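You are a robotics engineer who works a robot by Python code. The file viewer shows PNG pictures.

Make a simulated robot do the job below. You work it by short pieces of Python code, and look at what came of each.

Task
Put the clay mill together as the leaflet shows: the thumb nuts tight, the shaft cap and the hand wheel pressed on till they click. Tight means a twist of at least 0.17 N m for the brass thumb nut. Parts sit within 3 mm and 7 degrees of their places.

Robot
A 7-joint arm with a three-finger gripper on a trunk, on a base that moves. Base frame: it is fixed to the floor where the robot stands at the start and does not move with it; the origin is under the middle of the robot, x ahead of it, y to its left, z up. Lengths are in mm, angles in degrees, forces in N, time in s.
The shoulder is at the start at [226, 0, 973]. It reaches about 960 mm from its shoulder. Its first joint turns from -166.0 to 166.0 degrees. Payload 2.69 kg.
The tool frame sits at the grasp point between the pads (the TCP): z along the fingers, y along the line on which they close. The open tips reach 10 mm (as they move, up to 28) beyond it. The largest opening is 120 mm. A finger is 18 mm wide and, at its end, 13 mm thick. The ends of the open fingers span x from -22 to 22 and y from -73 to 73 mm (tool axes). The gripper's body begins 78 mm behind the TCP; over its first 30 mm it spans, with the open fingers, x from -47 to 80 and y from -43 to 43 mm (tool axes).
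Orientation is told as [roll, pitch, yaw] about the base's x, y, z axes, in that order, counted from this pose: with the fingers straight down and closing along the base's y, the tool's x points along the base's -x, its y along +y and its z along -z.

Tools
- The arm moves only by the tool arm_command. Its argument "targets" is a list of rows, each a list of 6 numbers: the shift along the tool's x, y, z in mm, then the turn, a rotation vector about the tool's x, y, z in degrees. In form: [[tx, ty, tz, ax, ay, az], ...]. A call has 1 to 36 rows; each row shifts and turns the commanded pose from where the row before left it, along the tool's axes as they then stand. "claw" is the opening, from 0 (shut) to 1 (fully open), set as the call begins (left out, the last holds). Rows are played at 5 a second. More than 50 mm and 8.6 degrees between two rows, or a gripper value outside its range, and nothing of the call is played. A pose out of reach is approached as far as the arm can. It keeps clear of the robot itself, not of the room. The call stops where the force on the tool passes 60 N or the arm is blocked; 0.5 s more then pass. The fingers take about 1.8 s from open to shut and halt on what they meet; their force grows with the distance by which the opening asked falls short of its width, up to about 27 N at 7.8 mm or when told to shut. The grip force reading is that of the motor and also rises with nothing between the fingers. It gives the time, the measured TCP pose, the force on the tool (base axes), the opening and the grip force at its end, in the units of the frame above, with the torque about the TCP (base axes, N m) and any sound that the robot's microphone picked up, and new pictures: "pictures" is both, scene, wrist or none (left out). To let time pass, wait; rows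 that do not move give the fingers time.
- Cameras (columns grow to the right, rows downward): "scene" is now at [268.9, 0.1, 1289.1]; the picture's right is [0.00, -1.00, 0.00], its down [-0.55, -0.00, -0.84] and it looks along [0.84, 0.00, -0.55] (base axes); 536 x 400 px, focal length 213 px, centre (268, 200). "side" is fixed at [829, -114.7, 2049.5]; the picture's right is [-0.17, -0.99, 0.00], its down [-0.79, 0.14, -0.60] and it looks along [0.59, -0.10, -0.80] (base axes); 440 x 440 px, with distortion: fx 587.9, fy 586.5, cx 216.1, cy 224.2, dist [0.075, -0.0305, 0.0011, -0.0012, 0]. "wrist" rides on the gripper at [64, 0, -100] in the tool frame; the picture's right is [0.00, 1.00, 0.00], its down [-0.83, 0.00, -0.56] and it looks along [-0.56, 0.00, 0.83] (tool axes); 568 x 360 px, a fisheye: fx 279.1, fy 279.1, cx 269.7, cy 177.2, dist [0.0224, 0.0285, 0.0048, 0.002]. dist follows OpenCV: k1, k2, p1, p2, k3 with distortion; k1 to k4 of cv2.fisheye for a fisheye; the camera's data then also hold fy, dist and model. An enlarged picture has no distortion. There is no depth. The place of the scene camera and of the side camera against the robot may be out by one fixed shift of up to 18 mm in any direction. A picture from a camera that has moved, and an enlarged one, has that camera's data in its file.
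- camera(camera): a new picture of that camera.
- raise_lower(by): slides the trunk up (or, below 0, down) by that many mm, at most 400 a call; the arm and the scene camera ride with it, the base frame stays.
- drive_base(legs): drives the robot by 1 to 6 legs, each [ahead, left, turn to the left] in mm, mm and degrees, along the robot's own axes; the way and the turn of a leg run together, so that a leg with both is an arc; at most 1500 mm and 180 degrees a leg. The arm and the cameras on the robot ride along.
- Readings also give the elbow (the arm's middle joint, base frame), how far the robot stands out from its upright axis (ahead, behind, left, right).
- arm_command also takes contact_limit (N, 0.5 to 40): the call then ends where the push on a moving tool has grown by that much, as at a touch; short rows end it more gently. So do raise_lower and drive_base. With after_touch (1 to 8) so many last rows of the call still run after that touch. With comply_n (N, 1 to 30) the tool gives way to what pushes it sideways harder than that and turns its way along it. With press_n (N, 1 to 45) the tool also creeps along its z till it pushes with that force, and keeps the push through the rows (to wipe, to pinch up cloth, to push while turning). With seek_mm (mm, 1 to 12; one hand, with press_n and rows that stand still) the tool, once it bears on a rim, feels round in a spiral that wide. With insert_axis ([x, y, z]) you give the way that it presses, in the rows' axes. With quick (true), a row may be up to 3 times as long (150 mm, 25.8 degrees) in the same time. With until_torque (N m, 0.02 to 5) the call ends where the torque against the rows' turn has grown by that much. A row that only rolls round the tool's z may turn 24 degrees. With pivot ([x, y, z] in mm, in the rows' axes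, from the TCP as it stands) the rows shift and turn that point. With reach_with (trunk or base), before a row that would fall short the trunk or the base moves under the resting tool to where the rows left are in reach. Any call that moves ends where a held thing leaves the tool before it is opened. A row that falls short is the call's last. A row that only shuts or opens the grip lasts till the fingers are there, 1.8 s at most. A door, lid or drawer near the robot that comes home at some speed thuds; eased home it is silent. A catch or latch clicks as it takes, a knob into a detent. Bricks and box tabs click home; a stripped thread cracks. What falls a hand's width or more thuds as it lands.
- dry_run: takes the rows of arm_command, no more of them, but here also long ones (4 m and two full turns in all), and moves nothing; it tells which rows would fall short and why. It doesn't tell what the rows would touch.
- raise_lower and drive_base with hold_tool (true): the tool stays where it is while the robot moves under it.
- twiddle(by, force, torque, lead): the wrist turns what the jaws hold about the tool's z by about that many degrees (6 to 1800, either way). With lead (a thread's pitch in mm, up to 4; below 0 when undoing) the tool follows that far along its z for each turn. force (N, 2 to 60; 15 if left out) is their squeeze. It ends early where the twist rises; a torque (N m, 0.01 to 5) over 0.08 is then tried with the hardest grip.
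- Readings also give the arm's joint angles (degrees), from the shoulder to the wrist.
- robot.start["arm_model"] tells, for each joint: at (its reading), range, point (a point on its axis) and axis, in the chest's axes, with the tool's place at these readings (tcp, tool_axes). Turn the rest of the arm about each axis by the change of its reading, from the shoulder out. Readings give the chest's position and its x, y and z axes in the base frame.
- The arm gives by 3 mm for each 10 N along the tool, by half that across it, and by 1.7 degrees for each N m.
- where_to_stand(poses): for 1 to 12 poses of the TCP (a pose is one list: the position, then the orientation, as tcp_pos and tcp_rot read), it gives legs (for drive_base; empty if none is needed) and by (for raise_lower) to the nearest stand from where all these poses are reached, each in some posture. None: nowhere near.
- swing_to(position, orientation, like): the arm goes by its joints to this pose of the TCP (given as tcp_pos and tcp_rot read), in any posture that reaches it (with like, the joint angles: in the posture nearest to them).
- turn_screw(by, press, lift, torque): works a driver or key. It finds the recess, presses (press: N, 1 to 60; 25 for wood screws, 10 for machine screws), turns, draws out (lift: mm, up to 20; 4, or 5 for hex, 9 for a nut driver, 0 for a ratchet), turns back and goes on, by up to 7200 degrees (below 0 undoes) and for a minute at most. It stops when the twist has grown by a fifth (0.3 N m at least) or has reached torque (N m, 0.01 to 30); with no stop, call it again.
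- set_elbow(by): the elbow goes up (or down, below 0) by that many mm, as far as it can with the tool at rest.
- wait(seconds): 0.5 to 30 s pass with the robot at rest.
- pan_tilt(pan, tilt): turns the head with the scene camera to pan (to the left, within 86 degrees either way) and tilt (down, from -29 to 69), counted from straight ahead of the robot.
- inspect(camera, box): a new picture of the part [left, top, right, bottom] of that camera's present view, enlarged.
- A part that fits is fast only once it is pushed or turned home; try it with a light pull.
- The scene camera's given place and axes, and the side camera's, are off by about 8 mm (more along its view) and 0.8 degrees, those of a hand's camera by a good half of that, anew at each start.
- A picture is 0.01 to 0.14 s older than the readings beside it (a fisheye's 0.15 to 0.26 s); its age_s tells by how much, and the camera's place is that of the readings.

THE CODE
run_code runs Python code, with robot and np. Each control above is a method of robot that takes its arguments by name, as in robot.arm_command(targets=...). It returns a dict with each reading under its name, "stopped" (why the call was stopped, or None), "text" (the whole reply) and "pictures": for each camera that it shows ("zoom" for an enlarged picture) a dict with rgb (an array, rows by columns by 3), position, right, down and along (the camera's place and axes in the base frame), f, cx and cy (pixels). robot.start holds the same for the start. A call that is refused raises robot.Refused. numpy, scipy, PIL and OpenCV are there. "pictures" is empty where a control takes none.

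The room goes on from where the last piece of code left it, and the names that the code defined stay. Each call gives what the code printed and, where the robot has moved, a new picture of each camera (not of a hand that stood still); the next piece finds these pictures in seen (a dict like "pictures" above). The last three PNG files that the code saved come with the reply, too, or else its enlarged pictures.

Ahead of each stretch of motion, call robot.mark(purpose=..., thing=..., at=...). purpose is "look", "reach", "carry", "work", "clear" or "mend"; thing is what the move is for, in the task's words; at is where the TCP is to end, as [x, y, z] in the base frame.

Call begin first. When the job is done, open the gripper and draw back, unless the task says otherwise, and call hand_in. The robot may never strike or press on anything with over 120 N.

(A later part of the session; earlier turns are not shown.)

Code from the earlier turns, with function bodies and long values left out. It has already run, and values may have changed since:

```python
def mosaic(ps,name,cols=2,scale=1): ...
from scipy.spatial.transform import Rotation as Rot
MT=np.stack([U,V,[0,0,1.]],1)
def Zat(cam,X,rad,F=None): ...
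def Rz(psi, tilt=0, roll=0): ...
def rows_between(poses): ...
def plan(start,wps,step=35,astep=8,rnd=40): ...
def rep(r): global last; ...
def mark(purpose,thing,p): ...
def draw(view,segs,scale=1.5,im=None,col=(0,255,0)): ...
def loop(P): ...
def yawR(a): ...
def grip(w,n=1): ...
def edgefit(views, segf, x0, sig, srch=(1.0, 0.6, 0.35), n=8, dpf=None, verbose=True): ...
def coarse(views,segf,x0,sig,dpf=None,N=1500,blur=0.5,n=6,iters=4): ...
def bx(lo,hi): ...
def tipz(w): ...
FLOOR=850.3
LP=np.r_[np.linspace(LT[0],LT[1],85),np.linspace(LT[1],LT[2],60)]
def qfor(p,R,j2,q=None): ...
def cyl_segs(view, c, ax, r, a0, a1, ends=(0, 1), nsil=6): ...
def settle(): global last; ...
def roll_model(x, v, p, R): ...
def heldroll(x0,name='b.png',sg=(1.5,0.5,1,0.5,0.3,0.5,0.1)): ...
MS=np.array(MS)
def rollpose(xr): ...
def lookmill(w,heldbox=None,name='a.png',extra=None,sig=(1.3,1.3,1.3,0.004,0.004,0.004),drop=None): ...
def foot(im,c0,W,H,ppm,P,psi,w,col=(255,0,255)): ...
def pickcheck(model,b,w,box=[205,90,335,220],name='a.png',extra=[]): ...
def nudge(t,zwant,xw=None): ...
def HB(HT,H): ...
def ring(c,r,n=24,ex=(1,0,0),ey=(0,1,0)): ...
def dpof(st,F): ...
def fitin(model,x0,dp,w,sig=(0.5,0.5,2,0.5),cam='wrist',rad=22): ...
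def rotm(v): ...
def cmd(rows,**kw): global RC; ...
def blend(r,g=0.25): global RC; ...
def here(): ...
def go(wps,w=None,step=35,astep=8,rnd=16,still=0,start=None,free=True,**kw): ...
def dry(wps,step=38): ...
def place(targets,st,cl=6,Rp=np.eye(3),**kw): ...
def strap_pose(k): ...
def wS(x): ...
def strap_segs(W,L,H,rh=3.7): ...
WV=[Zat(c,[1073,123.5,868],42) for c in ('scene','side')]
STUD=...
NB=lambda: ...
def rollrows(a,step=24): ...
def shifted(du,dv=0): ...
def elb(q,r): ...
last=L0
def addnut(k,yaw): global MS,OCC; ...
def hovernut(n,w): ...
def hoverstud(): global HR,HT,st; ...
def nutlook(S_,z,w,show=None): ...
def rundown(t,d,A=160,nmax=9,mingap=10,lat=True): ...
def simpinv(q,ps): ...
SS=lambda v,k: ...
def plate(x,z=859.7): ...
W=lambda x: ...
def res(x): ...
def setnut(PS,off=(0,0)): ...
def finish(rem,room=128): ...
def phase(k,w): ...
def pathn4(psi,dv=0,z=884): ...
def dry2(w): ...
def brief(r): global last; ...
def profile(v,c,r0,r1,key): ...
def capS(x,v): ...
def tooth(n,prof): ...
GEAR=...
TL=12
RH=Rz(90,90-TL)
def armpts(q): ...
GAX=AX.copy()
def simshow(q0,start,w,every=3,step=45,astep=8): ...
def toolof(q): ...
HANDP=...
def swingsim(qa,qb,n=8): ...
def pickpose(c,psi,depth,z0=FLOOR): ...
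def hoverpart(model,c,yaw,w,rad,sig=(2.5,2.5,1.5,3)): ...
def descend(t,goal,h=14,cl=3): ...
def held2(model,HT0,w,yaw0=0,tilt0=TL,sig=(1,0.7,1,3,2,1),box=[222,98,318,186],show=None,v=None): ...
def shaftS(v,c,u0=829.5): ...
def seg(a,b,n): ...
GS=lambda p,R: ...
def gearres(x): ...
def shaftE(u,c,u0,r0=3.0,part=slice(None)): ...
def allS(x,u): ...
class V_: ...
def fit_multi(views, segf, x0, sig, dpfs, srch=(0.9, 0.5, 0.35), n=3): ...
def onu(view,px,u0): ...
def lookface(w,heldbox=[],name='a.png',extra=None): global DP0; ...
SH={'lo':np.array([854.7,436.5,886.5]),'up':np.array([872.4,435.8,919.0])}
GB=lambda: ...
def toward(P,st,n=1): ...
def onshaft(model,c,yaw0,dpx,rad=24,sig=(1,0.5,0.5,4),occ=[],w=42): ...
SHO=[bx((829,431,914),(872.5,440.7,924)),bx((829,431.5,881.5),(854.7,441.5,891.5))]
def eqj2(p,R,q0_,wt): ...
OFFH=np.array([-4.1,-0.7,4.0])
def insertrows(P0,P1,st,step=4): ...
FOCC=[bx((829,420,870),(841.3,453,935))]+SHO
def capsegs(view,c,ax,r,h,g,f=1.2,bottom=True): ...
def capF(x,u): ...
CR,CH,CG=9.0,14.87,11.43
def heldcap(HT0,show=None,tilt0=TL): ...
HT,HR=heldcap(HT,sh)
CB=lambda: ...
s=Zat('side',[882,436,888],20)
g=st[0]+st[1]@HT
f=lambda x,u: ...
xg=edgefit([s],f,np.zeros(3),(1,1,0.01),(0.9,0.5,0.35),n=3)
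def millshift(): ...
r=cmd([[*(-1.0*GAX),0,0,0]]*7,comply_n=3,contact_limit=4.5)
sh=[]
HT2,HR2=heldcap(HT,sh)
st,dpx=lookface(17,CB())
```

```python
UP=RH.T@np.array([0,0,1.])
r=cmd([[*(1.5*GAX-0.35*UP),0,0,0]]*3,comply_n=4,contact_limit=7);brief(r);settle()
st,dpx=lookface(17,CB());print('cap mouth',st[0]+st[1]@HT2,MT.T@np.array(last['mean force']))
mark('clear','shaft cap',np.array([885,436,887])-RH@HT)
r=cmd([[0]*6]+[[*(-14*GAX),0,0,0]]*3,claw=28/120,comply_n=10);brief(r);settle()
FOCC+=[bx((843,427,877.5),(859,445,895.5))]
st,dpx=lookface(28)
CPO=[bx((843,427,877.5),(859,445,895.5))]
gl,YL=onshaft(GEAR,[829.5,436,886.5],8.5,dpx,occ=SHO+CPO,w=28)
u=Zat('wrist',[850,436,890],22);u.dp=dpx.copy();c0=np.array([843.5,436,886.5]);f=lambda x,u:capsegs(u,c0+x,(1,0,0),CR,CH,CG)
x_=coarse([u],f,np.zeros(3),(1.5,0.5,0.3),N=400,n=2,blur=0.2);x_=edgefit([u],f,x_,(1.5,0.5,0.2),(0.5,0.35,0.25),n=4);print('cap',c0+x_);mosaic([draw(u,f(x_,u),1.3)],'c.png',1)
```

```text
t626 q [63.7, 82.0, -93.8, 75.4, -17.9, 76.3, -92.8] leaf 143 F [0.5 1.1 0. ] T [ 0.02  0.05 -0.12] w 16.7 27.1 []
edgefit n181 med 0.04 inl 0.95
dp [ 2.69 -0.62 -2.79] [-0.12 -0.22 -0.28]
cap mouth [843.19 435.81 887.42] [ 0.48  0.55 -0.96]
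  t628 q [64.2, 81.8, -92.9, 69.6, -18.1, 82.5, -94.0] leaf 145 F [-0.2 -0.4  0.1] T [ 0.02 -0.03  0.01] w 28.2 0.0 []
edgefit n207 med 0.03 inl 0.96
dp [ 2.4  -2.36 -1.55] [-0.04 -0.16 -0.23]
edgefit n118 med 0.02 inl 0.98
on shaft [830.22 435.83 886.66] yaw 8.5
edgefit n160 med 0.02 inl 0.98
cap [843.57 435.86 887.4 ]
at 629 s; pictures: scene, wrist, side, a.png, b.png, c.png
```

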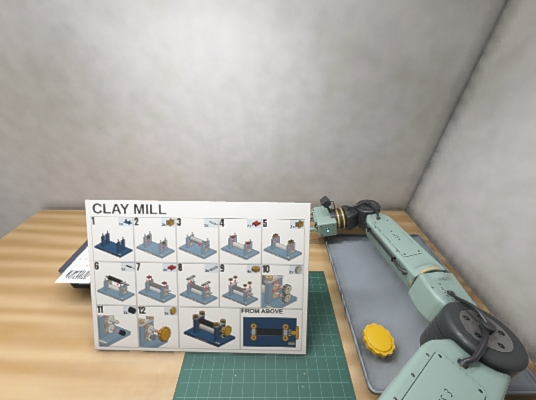

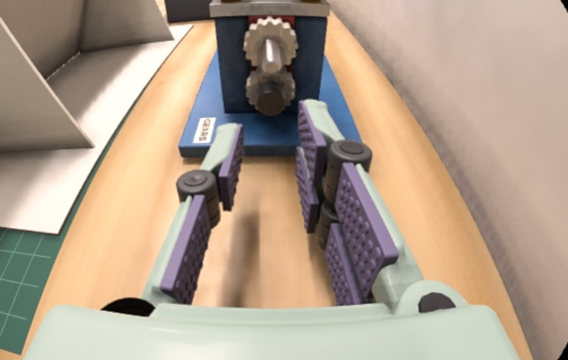

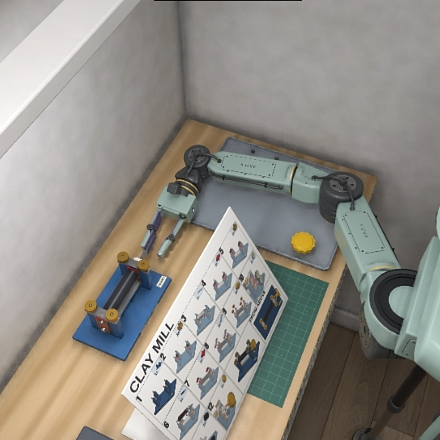

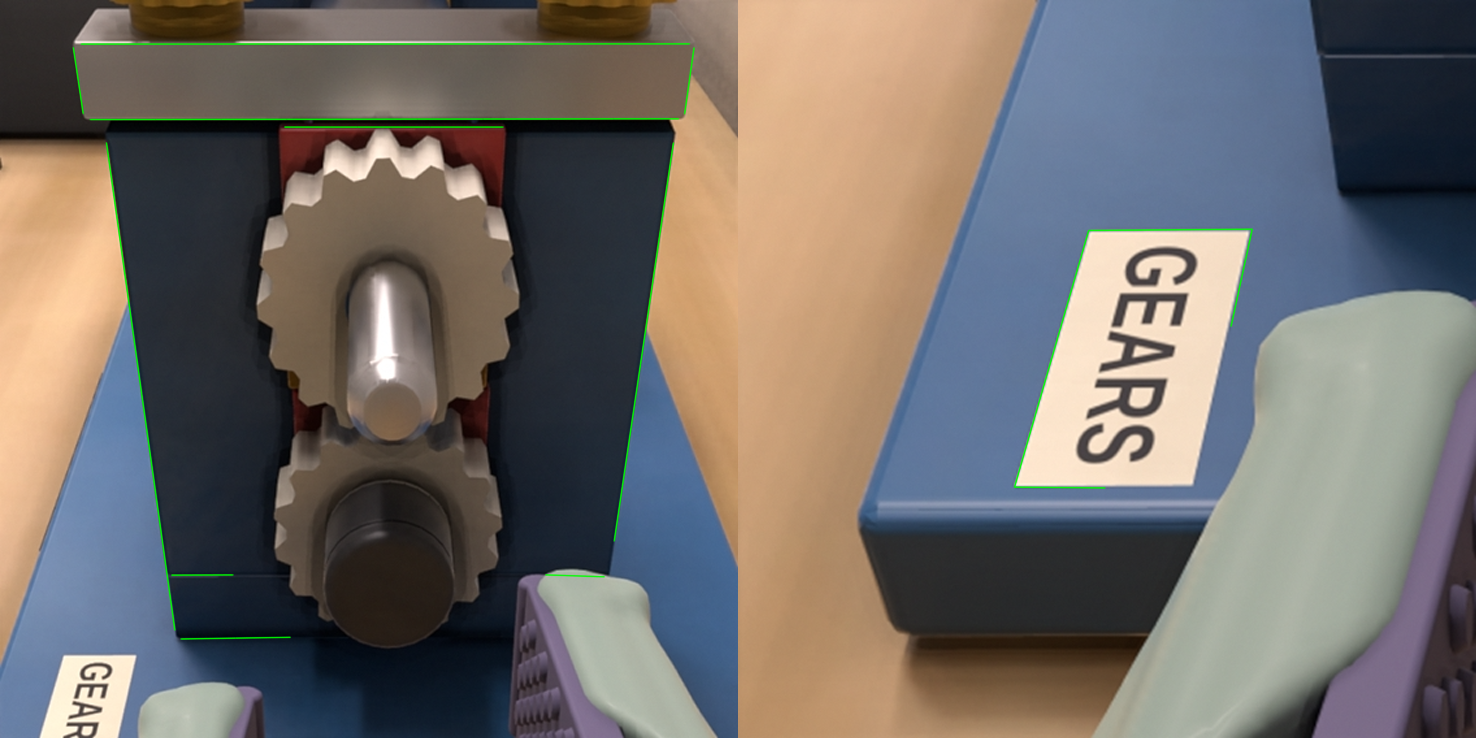

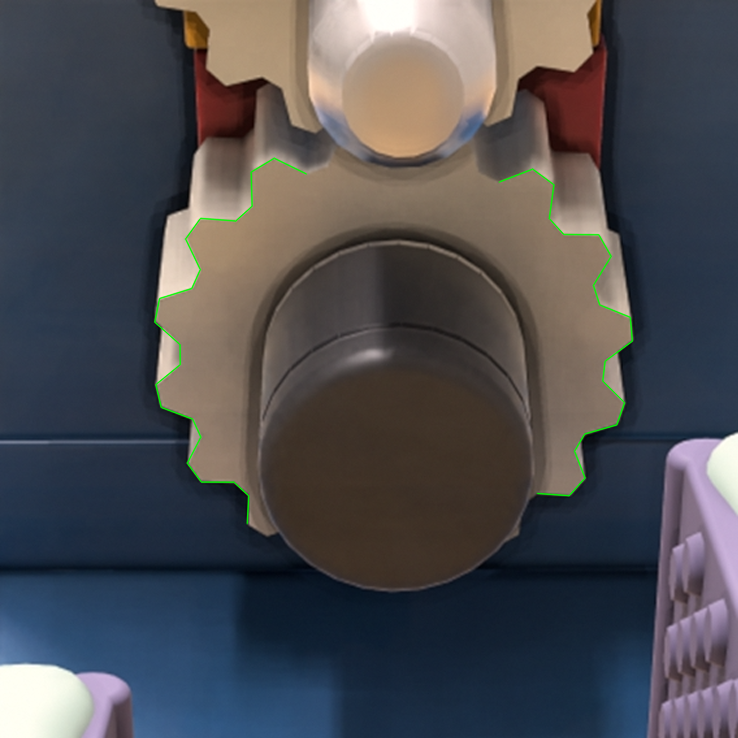

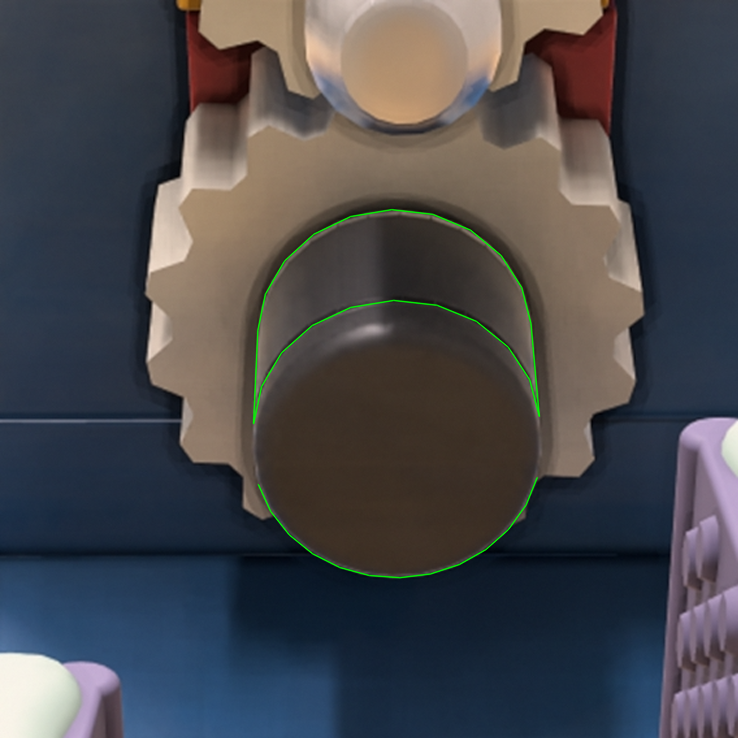

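```python
def wheelS(x,zoff=0):
    # x: u,v,yaw,ztop,thick,rtip,rval,half land tip,half land valley
    P=tooth(12,[(-x[7],x[5]),(x[7],x[5]),(15-x[8],x[6]),(15+x[8],x[6])]);P=np.array(P)@yawR(x[2])[:2,:2].T+x[:2]
    T=np.c_[P,np.full(48,x[3])];Bm=np.c_[P,np.full(48,x[3]-x[4])];return np.array(loop(list(T))),np.array(loop(list(Bm)))
x0=np.array([1073.3,123.6,-1.8,878.5,11,28.7,26.5,2.8,3.]);vs=[WV[0],WV[1]]
def nearmask(u,x,lim=0.45):
    Bm=wheelS(x)[1].mean(1);d=u.pose()[0][:2]-x[:2];e=Bm[:,:2]-x[:2];return e@d/np.linalg.norm(d)/np.linalg.norm(e,axis=1)>lim
mk={id(u):nearmask(u,x0) for u in WV}
def f(x,u): T,Bm=wheelS(x);return np.r_[T,Bm[mk[id(u)]]]
sg=np.array([1,1,2,1.5,1.5,0.4,0.4,0.7,0.7])
xw=coarse(vs,f,x0,sg,N=900,n=2,blur=0.4);xw=edgefit(vs,f,xw,sg,n=3);print(xw)
ims=[draw(u,f(xw,u),1.3) for u in vs]
u=WV[3];g_=lambda x,u:f(np.r_[xw[:2]+x[:2],xw[2],xw[3]+x[2],xw[4]+x[3],xw[5:]],u);x_=coarse([u],g_,np.zeros(4),(1.5,1.5,1.5,0.7),N=600,n=2,blur=0.3);x_=edgefit([u],g_,x_,(1.5,1.5,1.5,0.7),n=3);print(x_)
ims.append(draw(u,list(g_(x_,u))+cyl_segs(u,np.r_[xw[:2]+x_[:2],FLOOR+x_[2]],(0,0,1),9,0,3,ends=(0,)),1.2))
u=WV[4];ims.append(draw(u,list(f(xw,u))+cyl_segs(u,np.r_[xw[:2],FLOOR],(0,0,1),9,0,15,ends=(0,)),1.2))
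mosaic(ims,'a.png',2)
```

```text
edgefit n390 med 0.08 inl 1.00
[1073.49  123.85   -1.83  878.19   10.52   28.57   26.64    3.66    3.57]
edgefit n195 med 0.04 inl 1.00
[-1.06  0.14  1.05  0.02]
at 629 s; pictures: a.png
```

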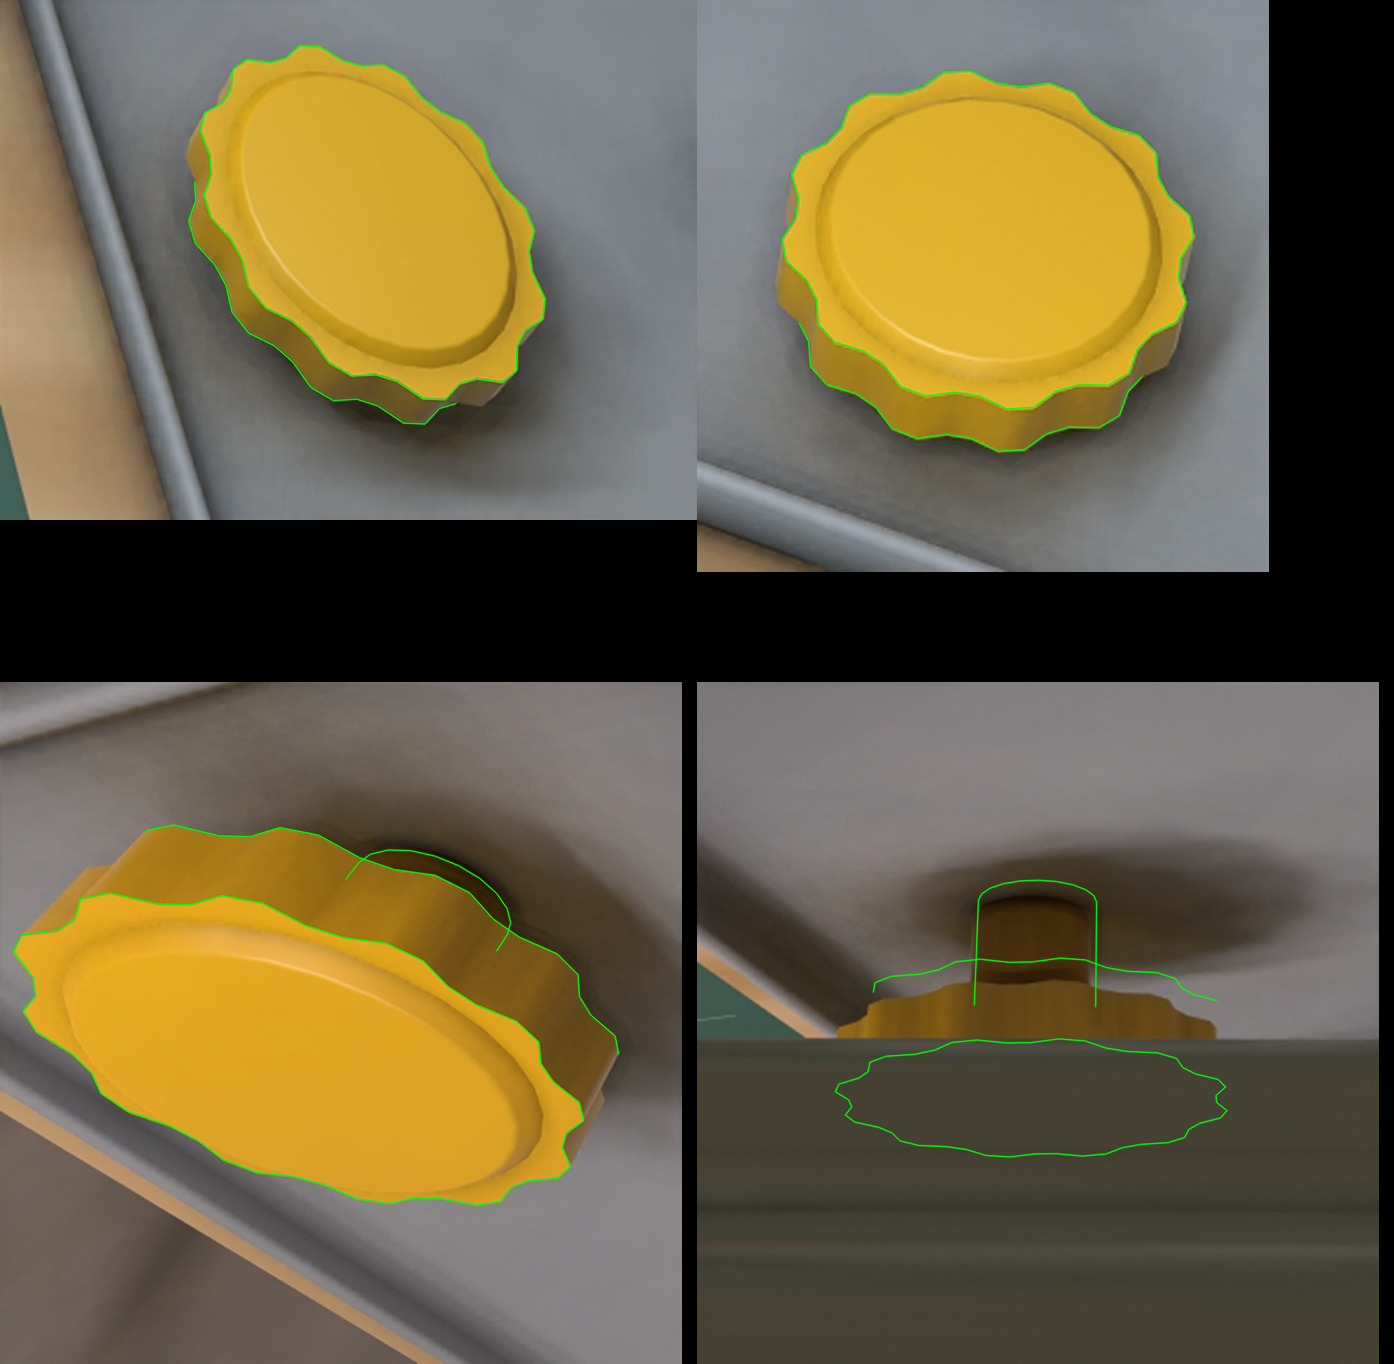

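```python
WHEEL=(np.array(list(loop([(x_,y_,27.9) for x_,y_ in tooth(12,[(-xw[7],xw[5]),(xw[7],xw[5]),(15-xw[8],xw[6]),(15+xw[8],xw[6])])]))),[])
HTW=np.array([4.8,0.5,49.9]);Rg=Rz(152,-TL);pg=np.r_[xw[:2],FLOOR]-Rg@HTW
pm,Rm=np.array([1020,395,935.]),Rz(108,48)
w0=[(pm,Rm)];w1=[([1075,250,945],Rz(135,12)),(pg+[0,6,34],Rg),(pg+[0,0,18],Rg)]
q=simshow(last['joint angles'],here(),w0+w1,4)
ps=plan(here(),w0+w1,35,8,14);H=np.array([p+HANDP@R.T for p,R in ps]);print('hand-leaf',np.linalg.norm(LP[None,None]-H[:,:,None],axis=3).min().round())
dry2(w0+w1+[(pg+[0,-5,0],Rg)])
print('-- carry');q=qfor(pg,Rg,100,[103,100,-82,128,-80,100,-10])
q=simshow(q,(pg,Rg),[(pg+[0,6,30],Rg),([1075,250,950],Rz(135,10)),([1035,390,950],Rz(112,38))],3)
```

```text
[919. 436. 896.] [ 64.  82. -93.  69. -18.  83. -94.] leaf 143 elbow [1150.   76.  985.] wrist [1149.  436.  945.]
[1011.  398.  932.] [ 80. 102. -96.  86. -28.  70. -80.] leaf 216 elbow [1188.  -13. 1108.] wrist [1186.  348. 1081.]
[1056.  301.  942.] [ 95. 124. -98. 108. -36.  60. -57.] leaf 171 elbow [1148. -102. 1239.] wrist [1139.  249. 1156.]
[1072.  186.  939.] [105. 124. -85. 123. -57.  77. -20.] leaf 125 elbow [1141. -155. 1245.] wrist [1072.  193. 1174.]
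[1070.  129.  918.] [107. 124. -85. 131. -62.  83.  -7.] leaf 106 elbow [1140. -164. 1245.] wrist [1047.  172. 1148.]
hand-leaf 72.0
9 every row is in reach
-- carry
[1070.  129.  900.] [103. 100. -78. 131. -74. 104.   2.] leaf 101 elbow [1199. -156. 1108.] wrist [1047.  172. 1130.]
[1073.  208.  943.] [ 97.  96. -71. 121. -73. 101. -12.] leaf 130 elbow [1205. -125. 1091.] wrist [1081.  204. 1178.]
[1061.  301.  950.] [ 89.  88. -69. 107. -73.  94. -31.] leaf 164 elbow [1206.  -72. 1042.] wrist [1128.  256. 1171.]
[1035.  390.  950.] [ 77.  81. -66.  90. -68.  91. -52.] leaf 187 elbow [1188.    2.  998.] wrist [1169.  336. 1135.]
at 629 s; pictures: scene, wrist, side
```

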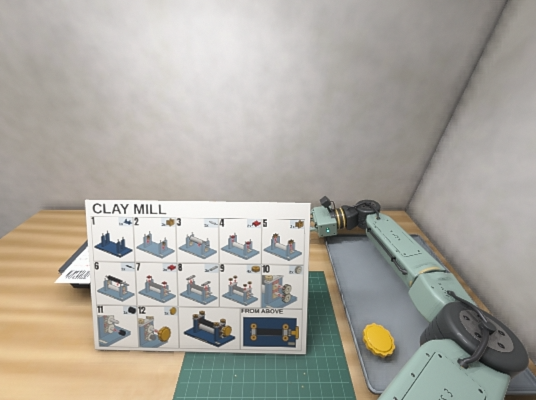

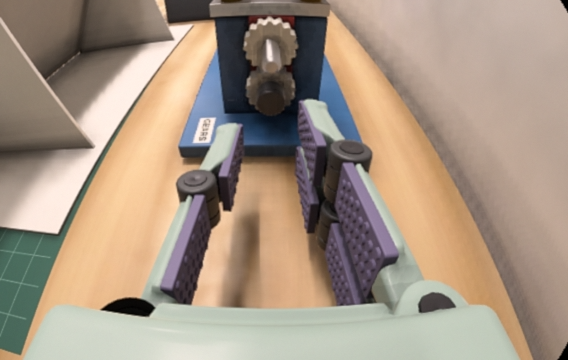

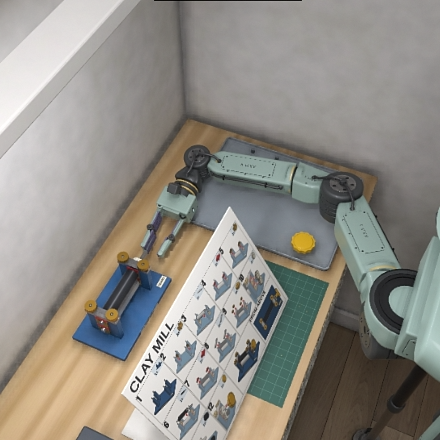

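```python
mark('reach','hand wheel',pg)
r=go(w0,comply_n=25,w=68,free=False)
if dry(w1):
    r=go(w1,rnd=14);settle();x,t=hoverpart(WHEEL,np.r_[xw[:2],876],xw[2],68,36)
```

```text
t630 cam [1019.55  392.75  934.47] [102.31  12.98  46.34] tcp-cam [-0.16  2.05  2.13] F [ 0.19  0.61 -0.1 ] T [ 0.03 -0.01  0.01] w 68.1 g 0.1
    q [80.7, 103.0, -95.4, 87.6, -30.3, 69.4, -76.7] elbow [1185.  -20. 1113.] leaf 219 trunk -2.0 stop: None ["joints allow a turn about the tool's z of: [70.0, -110.0]"]
    aim error [-0.08 -1.43 -0.01] cmd [102.27  13.28  46.57]
every row is in reach
t633 cam [1068.57  130.41  918.15] [151.44 -10.87  -5.67] tcp-cam [-0.32 -0.07 -0.25] F [ 0.11  0.19 -0.1 ] T [-0.01 -0.02 -0.01] w 68.1 g 0.0
    q [104.3, 110.3, -79.4, 130.4, -67.9, 96.8, -0.6] elbow [1181. -161. 1170.] leaf 104 trunk -2.0 stop: None ["joints allow a turn about the tool's z of: [10.0, -170.0]"]
    aim error [-1.52  1.55 -0.63] cmd [151.5  -10.64  -5.7 ]
edgefit n144 med 0.02 inl 0.99
[1073.35  124.76  852.32   -1.57]
in tool [ 6.91  1.91 65.92] down [0.21 0.   0.98]
at 633 s; pictures: scene, wrist, side, a.png
```

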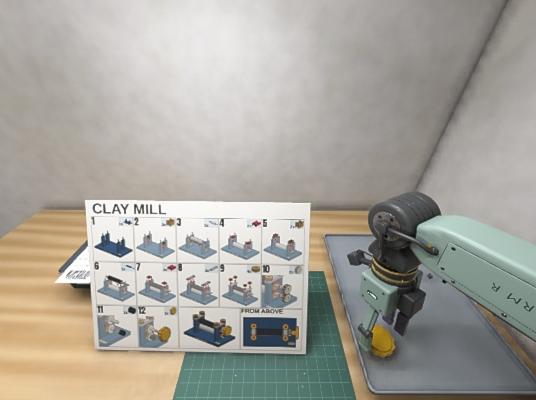

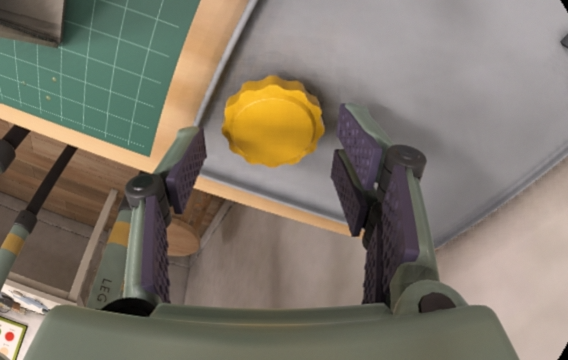

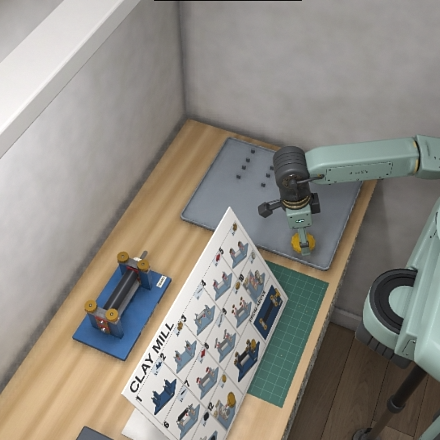

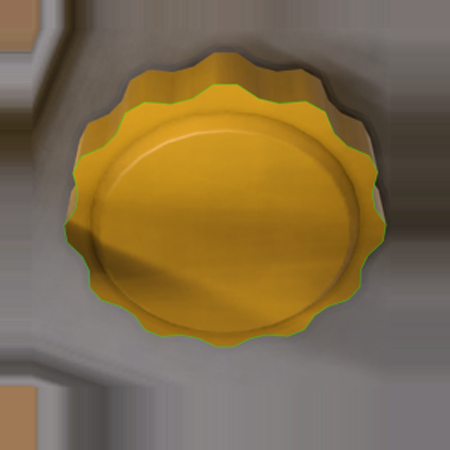

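```python
descend(t,(4.8,0.3,50.0),h=11)
x,t=hoverpart(WHEEL,np.r_[x[:2],876],x[3],68,44,sig=(1.5,1.5,1.5,2))
```

```text
t634 q [104.0, 109.3, -81.8, 130.9, -70.0, 95.6, -0.4] leaf 101 F [-0.1  0.1 -0.2] T [-0.02 -0.   -0.01] w 68.1 0.0 []
edgefit n143 med 0.02 inl 0.99
[1074.45  123.75  852.09   -1.59]
in tool [ 4.52 -0.09 50.25] down [0.21 0.   0.98]
at 635 s; pictures: scene, wrist, side, a.png
```

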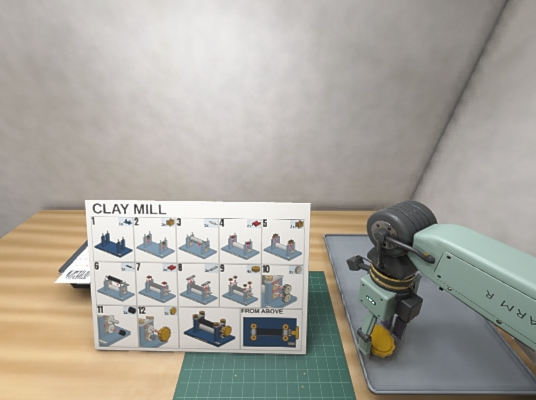

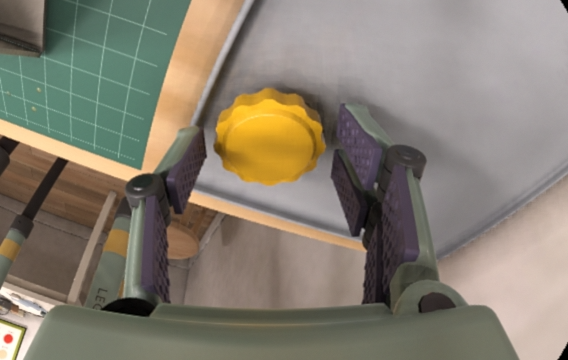

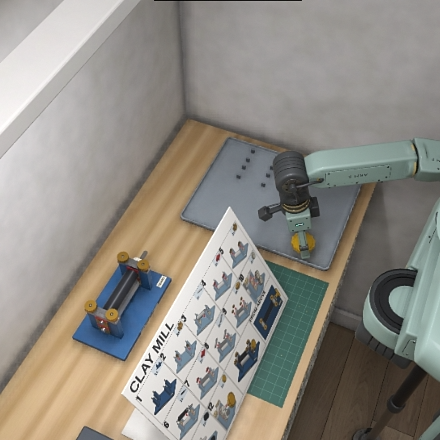

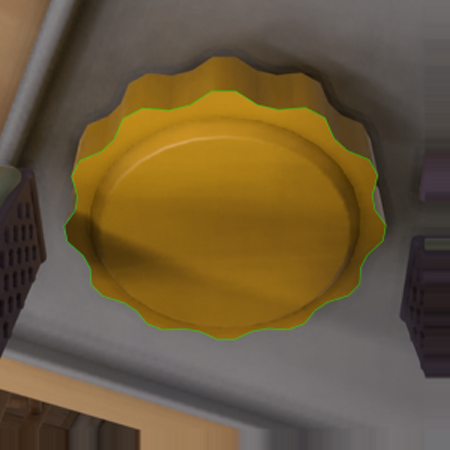

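```python
grip(0)
HT=t.copy()
mark('carry','hand wheel',np.array([843,436,918.7])-RH@HT)
p,R=here();ph=np.array([892,435.8,918.7])+OFFH-RH@HT
wa=[(p+[0,6,30],R),([1075,250,950],Rz(135,10)),([1040,385,952],Rz(112,38))]
q=simshow(last['joint angles'],here(),wa+[(ph,RH),(ph-[50,0,0],RH)],5)
r=go(wa,comply_n=25,rnd=18)
r=robot.set_elbow(by=float(np.clip(1025-armpts(q)[3][2],40,150)));rep(r)
q=simshow(last['joint angles'],here(),[(ph,RH),(ph-[50,0,0],RH)],4)
if armpts(q)[3][2]>975:
    r=go([(ph,RH)],comply_n=25);settle()
    sh=[];HT,HR,WY=held2(WHEEL,HT,54,0,sig=(1,0.7,1,3,2,1),box=[203,80,337,200],show=sh)
    WB=lambda:[(HT+HR@[0,0,22.7],HR@yawR(a),np.array([28,12,5.5])) for a in (0,45,90,135)]
    st,dpx=lookface(54,WB());print('hub mouth',st[0]+st[1]@HT,'axis',(st[1]@HR[:,2]).round(3));s=Zat('side',[890,436,919],36);mosaic(sh+[s.rgb],'b.png',2)
```

```text
t637 cam [1070.94  128.45  902.7 ] [151.39 -10.92  -5.65] tcp-cam [-0.99  0.98  1.2 ] F [-0.42 -0.28 -0.5 ] T [-0.01 -0.01  0.  ] w 51.4 g 26.4
    q [104.0, 109.4, -81.6, 130.9, -69.9, 95.7, -0.4] elbow [1183. -161. 1161.] leaf 101 trunk -2.0 stop: None ['mean force: [0.06, -0.14, 0.18]', "joints allow a turn about the tool's z of: [20.0, -170.0]"]
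[1071.  129.  903.] [104. 109. -82. 131. -70.  95.  -1.] leaf 102 elbow [1184. -162. 1162.] wrist [1048.  172. 1133.]
[1070.  271.  950.] [ 95.  98. -74. 112. -69.  89. -28.] leaf 155 elbow [1204. -107. 1100.] wrist [1115.  234. 1178.]
[1022.  394.  948.] [ 77.  82. -71.  87. -59.  87. -58.] leaf 189 elbow [1188.    1. 1003.] wrist [1181.  345. 1114.]
[932. 435. 929.] [ 61.  68. -65.  69. -42.  93. -78.] leaf 114 elbow [1126.   80.  915.] wrist [1162.  435.  978.]
[888. 435. 929.] [ 60.  66. -66.  75. -44.  88. -75.] leaf 109 elbow [1121.   81.  905.] wrist [1118.  435.  978.]
t639 cam [1041.43  385.    951.28] [107.64  13.35  35.83] tcp-cam [-0.77  1.86  0.62] F [ 0.17 -0.61  0.  ] T [ 0.02  0.02 -0.01] w 51.4 g 26.3
    q [79.2, 86.1, -71.2, 89.4, -62.5, 87.2, -54.1] elbow [1194.  -10. 1028.] leaf 199 trunk -2.0 stop: None ["joints allow a turn about the tool's z of: [190.0, -120.0]"]
    aim error [ 1.49  0.73 -0.96] cmd [107.69  13.36  35.9 ]
t640 cam [1041.65  384.72  951.37] [107.7  13.3  35.8] tcp-cam [-0.89  1.97  0.53] F [ 0.61 -0.56 -0.5 ] T [-0.01 -0.03 -0.03] w 51.4 g 26.4
    q [82.2, 107.8, -93.2, 89.4, -37.1, 70.5, -68.4] elbow [1183.  -30. 1143.] leaf 210 trunk -2.0 stop: None []
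[1042.  386.  951.] [ 82. 108. -93.  89. -37.  71. -69.] leaf 211 elbow [1183.  -31. 1144.] wrist [1176.  331. 1137.]
[971. 419. 936.] [ 72.  89. -89.  76. -26.  80. -83.] leaf 180 elbow [1178.   34. 1032.] wrist [1184.  396. 1035.]
[888. 435. 929.] [ 64.  81. -87.  75. -21.  79. -88.] leaf 143 elbow [1152.   75.  982.] wrist [1118.  435.  978.]
t642 cam [937.82 435.24 930.3 ] [89.74  0.06 78.13] tcp-cam [-1.01 -0.51 -0.4 ] F [ 0.61  0.17 -0.5 ] T [-0.02 -0.02  0.03] w 51.4 g 26.4
    q [64.2, 80.7, -85.6, 67.3, -22.1, 87.2, -88.9] elbow [1152.   74.  982.] leaf 143 trunk -2.0 stop: None ["joints allow a turn about the tool's z of: [290.0, -100.0]"]
    aim error [-0.23 -0.41  0.82] cmd [89.97  0.04 78.04]
edgefit n125 med 0.01 inl 1.00
held [ 4.53 -0.03 50.15] yaw 1.4 tilt 12.2 0.8
edgefit n139 med 0.02 inl 0.90
dp [ 3.59 -0.75 -3.58] [-0.02 -0.15 -0.11]
hub mouth [891.52 435.14 920.28] axis [ 1.    0.01 -0.  ]
at 643 s; pictures: scene, wrist, side, a.png, b.png
```

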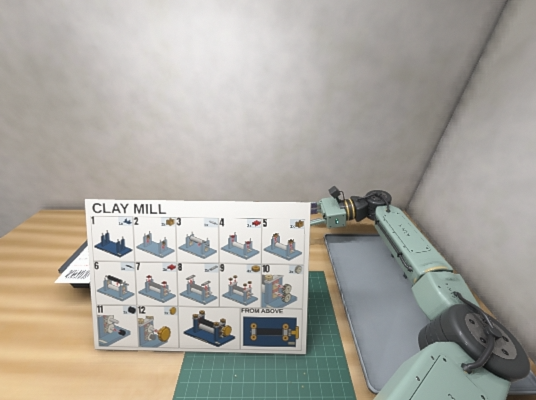

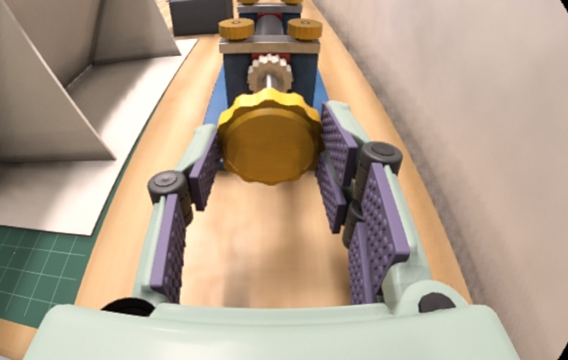

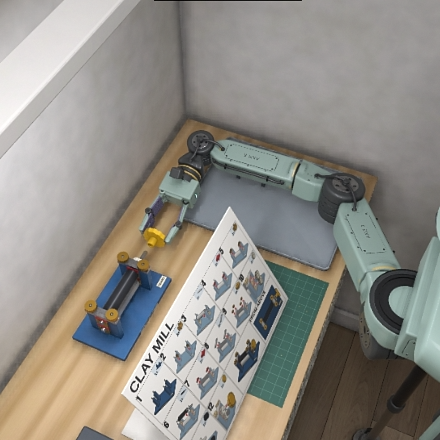

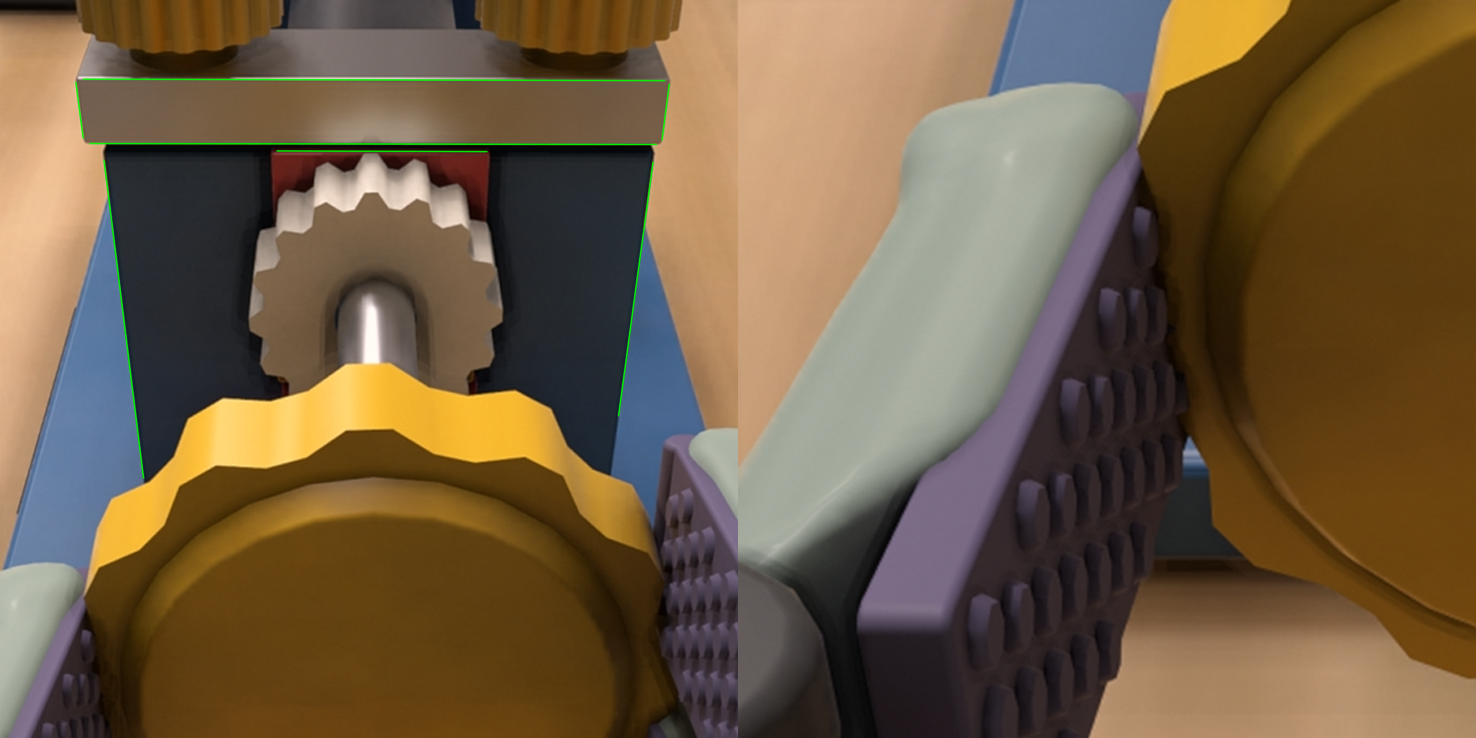

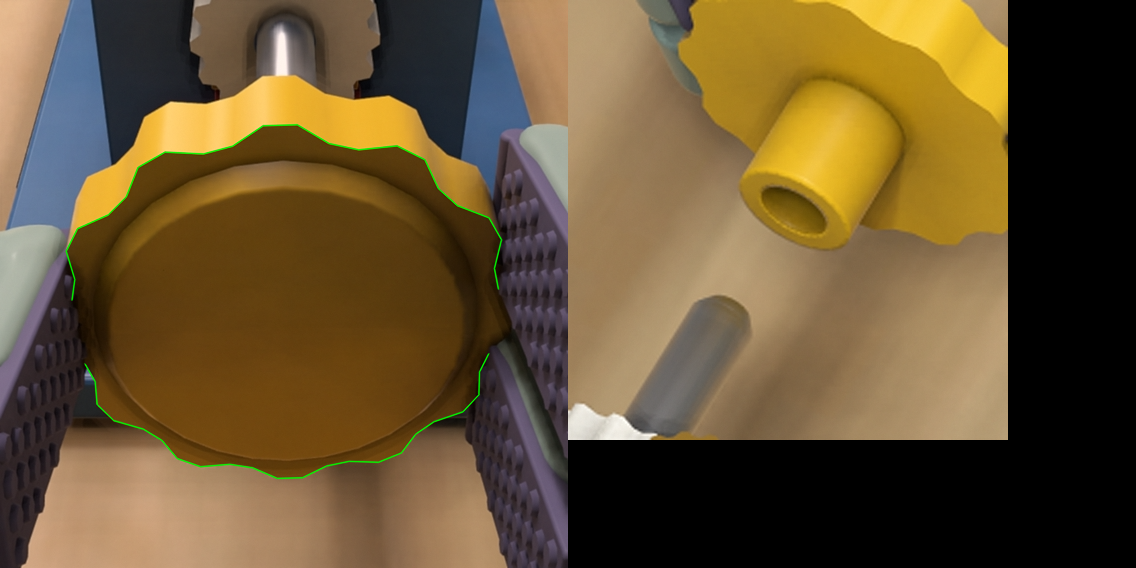

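```python
s=Zat('side',[884,436,919],22);g=st[0]+st[1]@HT
f=lambda x,u:np.array(ring(g+x,5.3,20,(0,1,0),(0,0,1)));xg=coarse([s],f,np.zeros(3),(1,1,0.01),N=300,n=2,blur=0.3);xg=edgefit([s],f,xg,(1,1,0.01),(0.6,0.4,0.3),n=3);print('side offset',xg)
mosaic([draw(s,list(f(xg,s))+list(ring(g+xg,8.7,24,(0,1,0),(0,0,1)))+shaftS(s,SH['up'],850),1.5)],'c.png',1)
if abs(xg[1])<0.9:
    a=st[1]@HR[:,2];Rf=Rot.from_rotvec(np.cross(a,[1,0,0])).as_matrix()@st[1]
    P=[np.array([u_,435.8,918.7]) for u_ in (886,881,876)]
    rows=rows_between([st]+[(P_-Rf@HT,Rf) for P_ in P])+[[*(Rf.T@np.array([-3.5,0,0])),0,0,0]]*10
    r=cmd(rows,comply_n=2,contact_limit=5);brief(r);settle();print(MT.T@np.array(last['mean force']))
    sh=[];HT2,HR2,WY=held2(WHEEL,HT,54,WY,sig=(0.7,0.5,1,2,2,1),box=[203,80,337,200],show=sh)
    st,dpx=lookface(54,WB());print('hub mouth',st[0]+st[1]@HT2,'axis',(st[1]@HR2[:,2]).round(3));mosaic(sh+[Zat('side',[855,436,919],36).rgb],'b.png',2)
```

```text
edgefit n60 med 0.03 inl 1.00
side offset [-0.6   0.02 -0.  ]
  t646 q [64.4, 79.6, -85.6, 75.3, -23.7, 79.4, -86.0] leaf 141 F [ 2.2 -0.7 -0.1] T [-0.02 -0.04  0.  ] w 51.4 26.7 ['heard: snap', "stopped in row 13: the force on the tool changed by as much as was asked; the commanded pose now lies on the row's line, as far along as the tool got"]
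[ 1.44 -0.02  0.13]
edgefit n125 med 0.01 inl 0.99
held [ 4.43 -0.04 50.16] yaw 1.5 tilt 12.0 0.8
edgefit n131 med 0.04 inl 0.94
dp [ 3.71 -0.46 -4.16] [ 0.08  0.03 -0.18]
hub mouth [842.91 435.74 918.82] axis [1. 0. 0.]
at 647 s; pictures: scene, wrist, side, c.png, a.png, b.png
```

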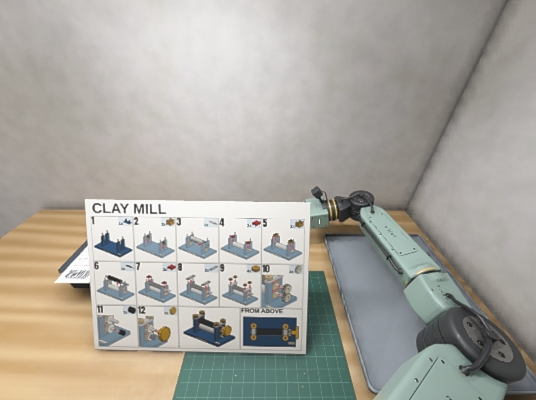

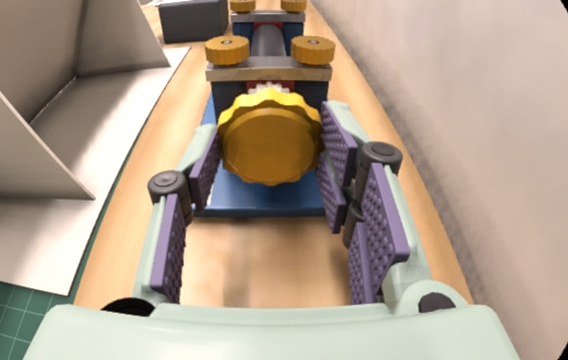

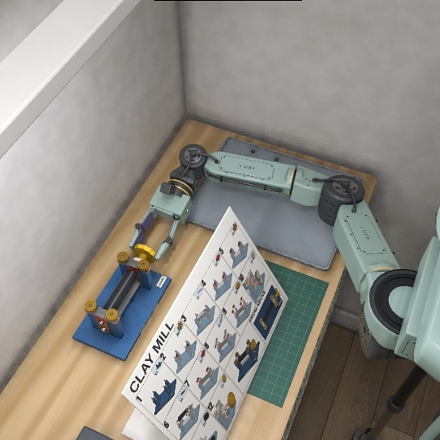

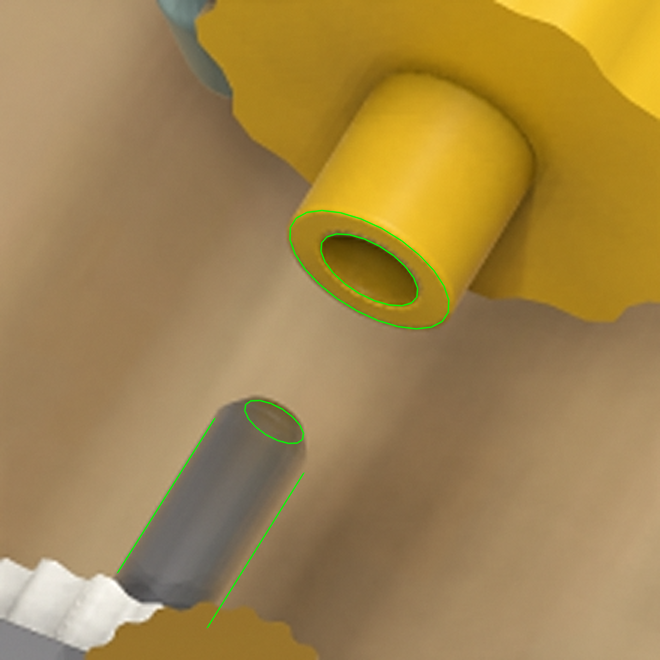

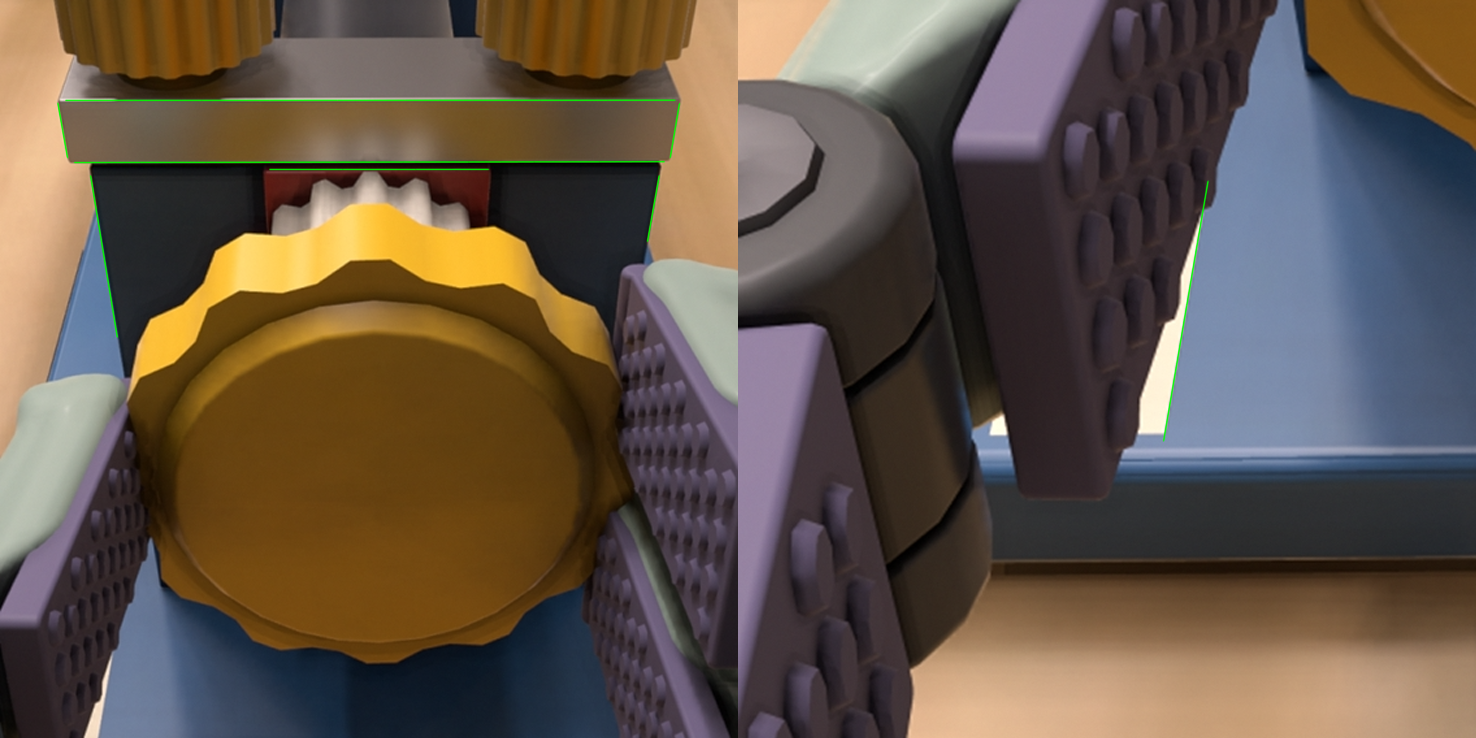

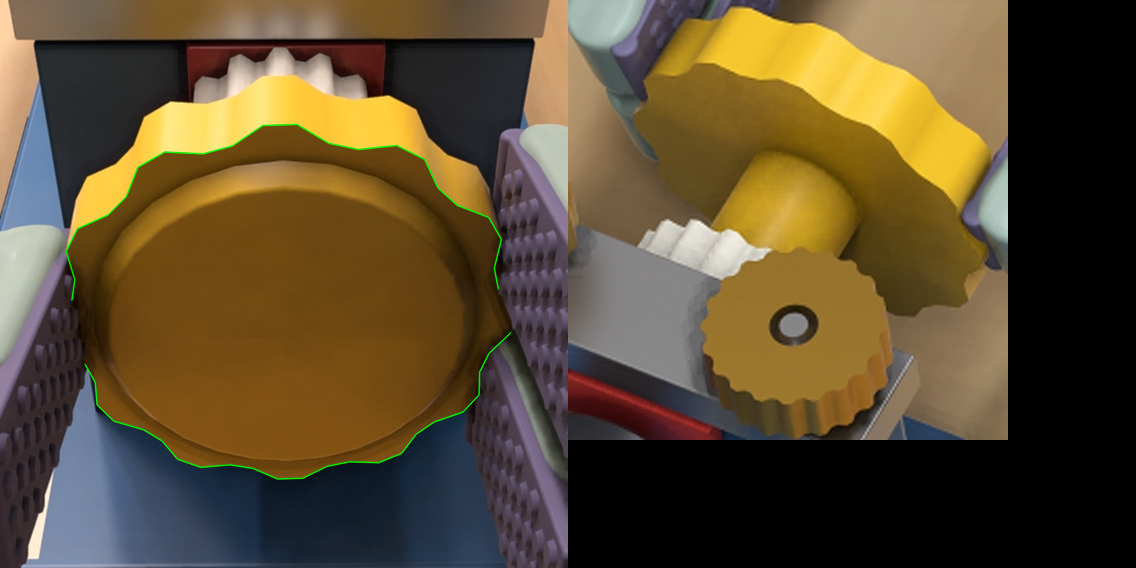

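```python
mark('work','hand wheel',np.array([846,436,918.7])-RH@HT)
r=cmd([[*(-1.0*GAX),0,0,0]]*7,comply_n=3,contact_limit=5);brief(r);settle();print(MT.T@np.array(last['mean force']))
sh=[];HT2,HR2,WY=held2(WHEEL,HT,54,WY,sig=(0.7,0.5,1,2,2,1),box=[203,80,337,200],show=sh)
st,dpx=lookface(54,WB());gw=st[0]+st[1]@HT2;print('hub mouth',gw);millshift()
```

```text
t648 q [64.4, 79.6, -85.4, 74.9, -23.7, 79.9, -86.1] leaf 141 F [-1.6 -1.8 -1.1] T [-0.01 -0.01  0.01] w 51.4 26.6 ["stopped in row 7: the force on the tool changed by as much as was asked; the commanded pose now lies on the row's line, as far along as the tool got"]
[-1.1  -0.77 -0.88]
edgefit n127 med 0.01 inl 0.98
held [ 4.39 -0.02 50.17] yaw 1.5 tilt 11.9 0.8
edgefit n129 med 0.04 inl 0.92
dp [ 3.32  0.13 -2.73] [ 0.07  0.04 -0.24]
hub mouth [845.87 435.72 918.85]
mill shift [-0.03 -0.01]
at 649 s; pictures: scene, wrist, side, a.png
```

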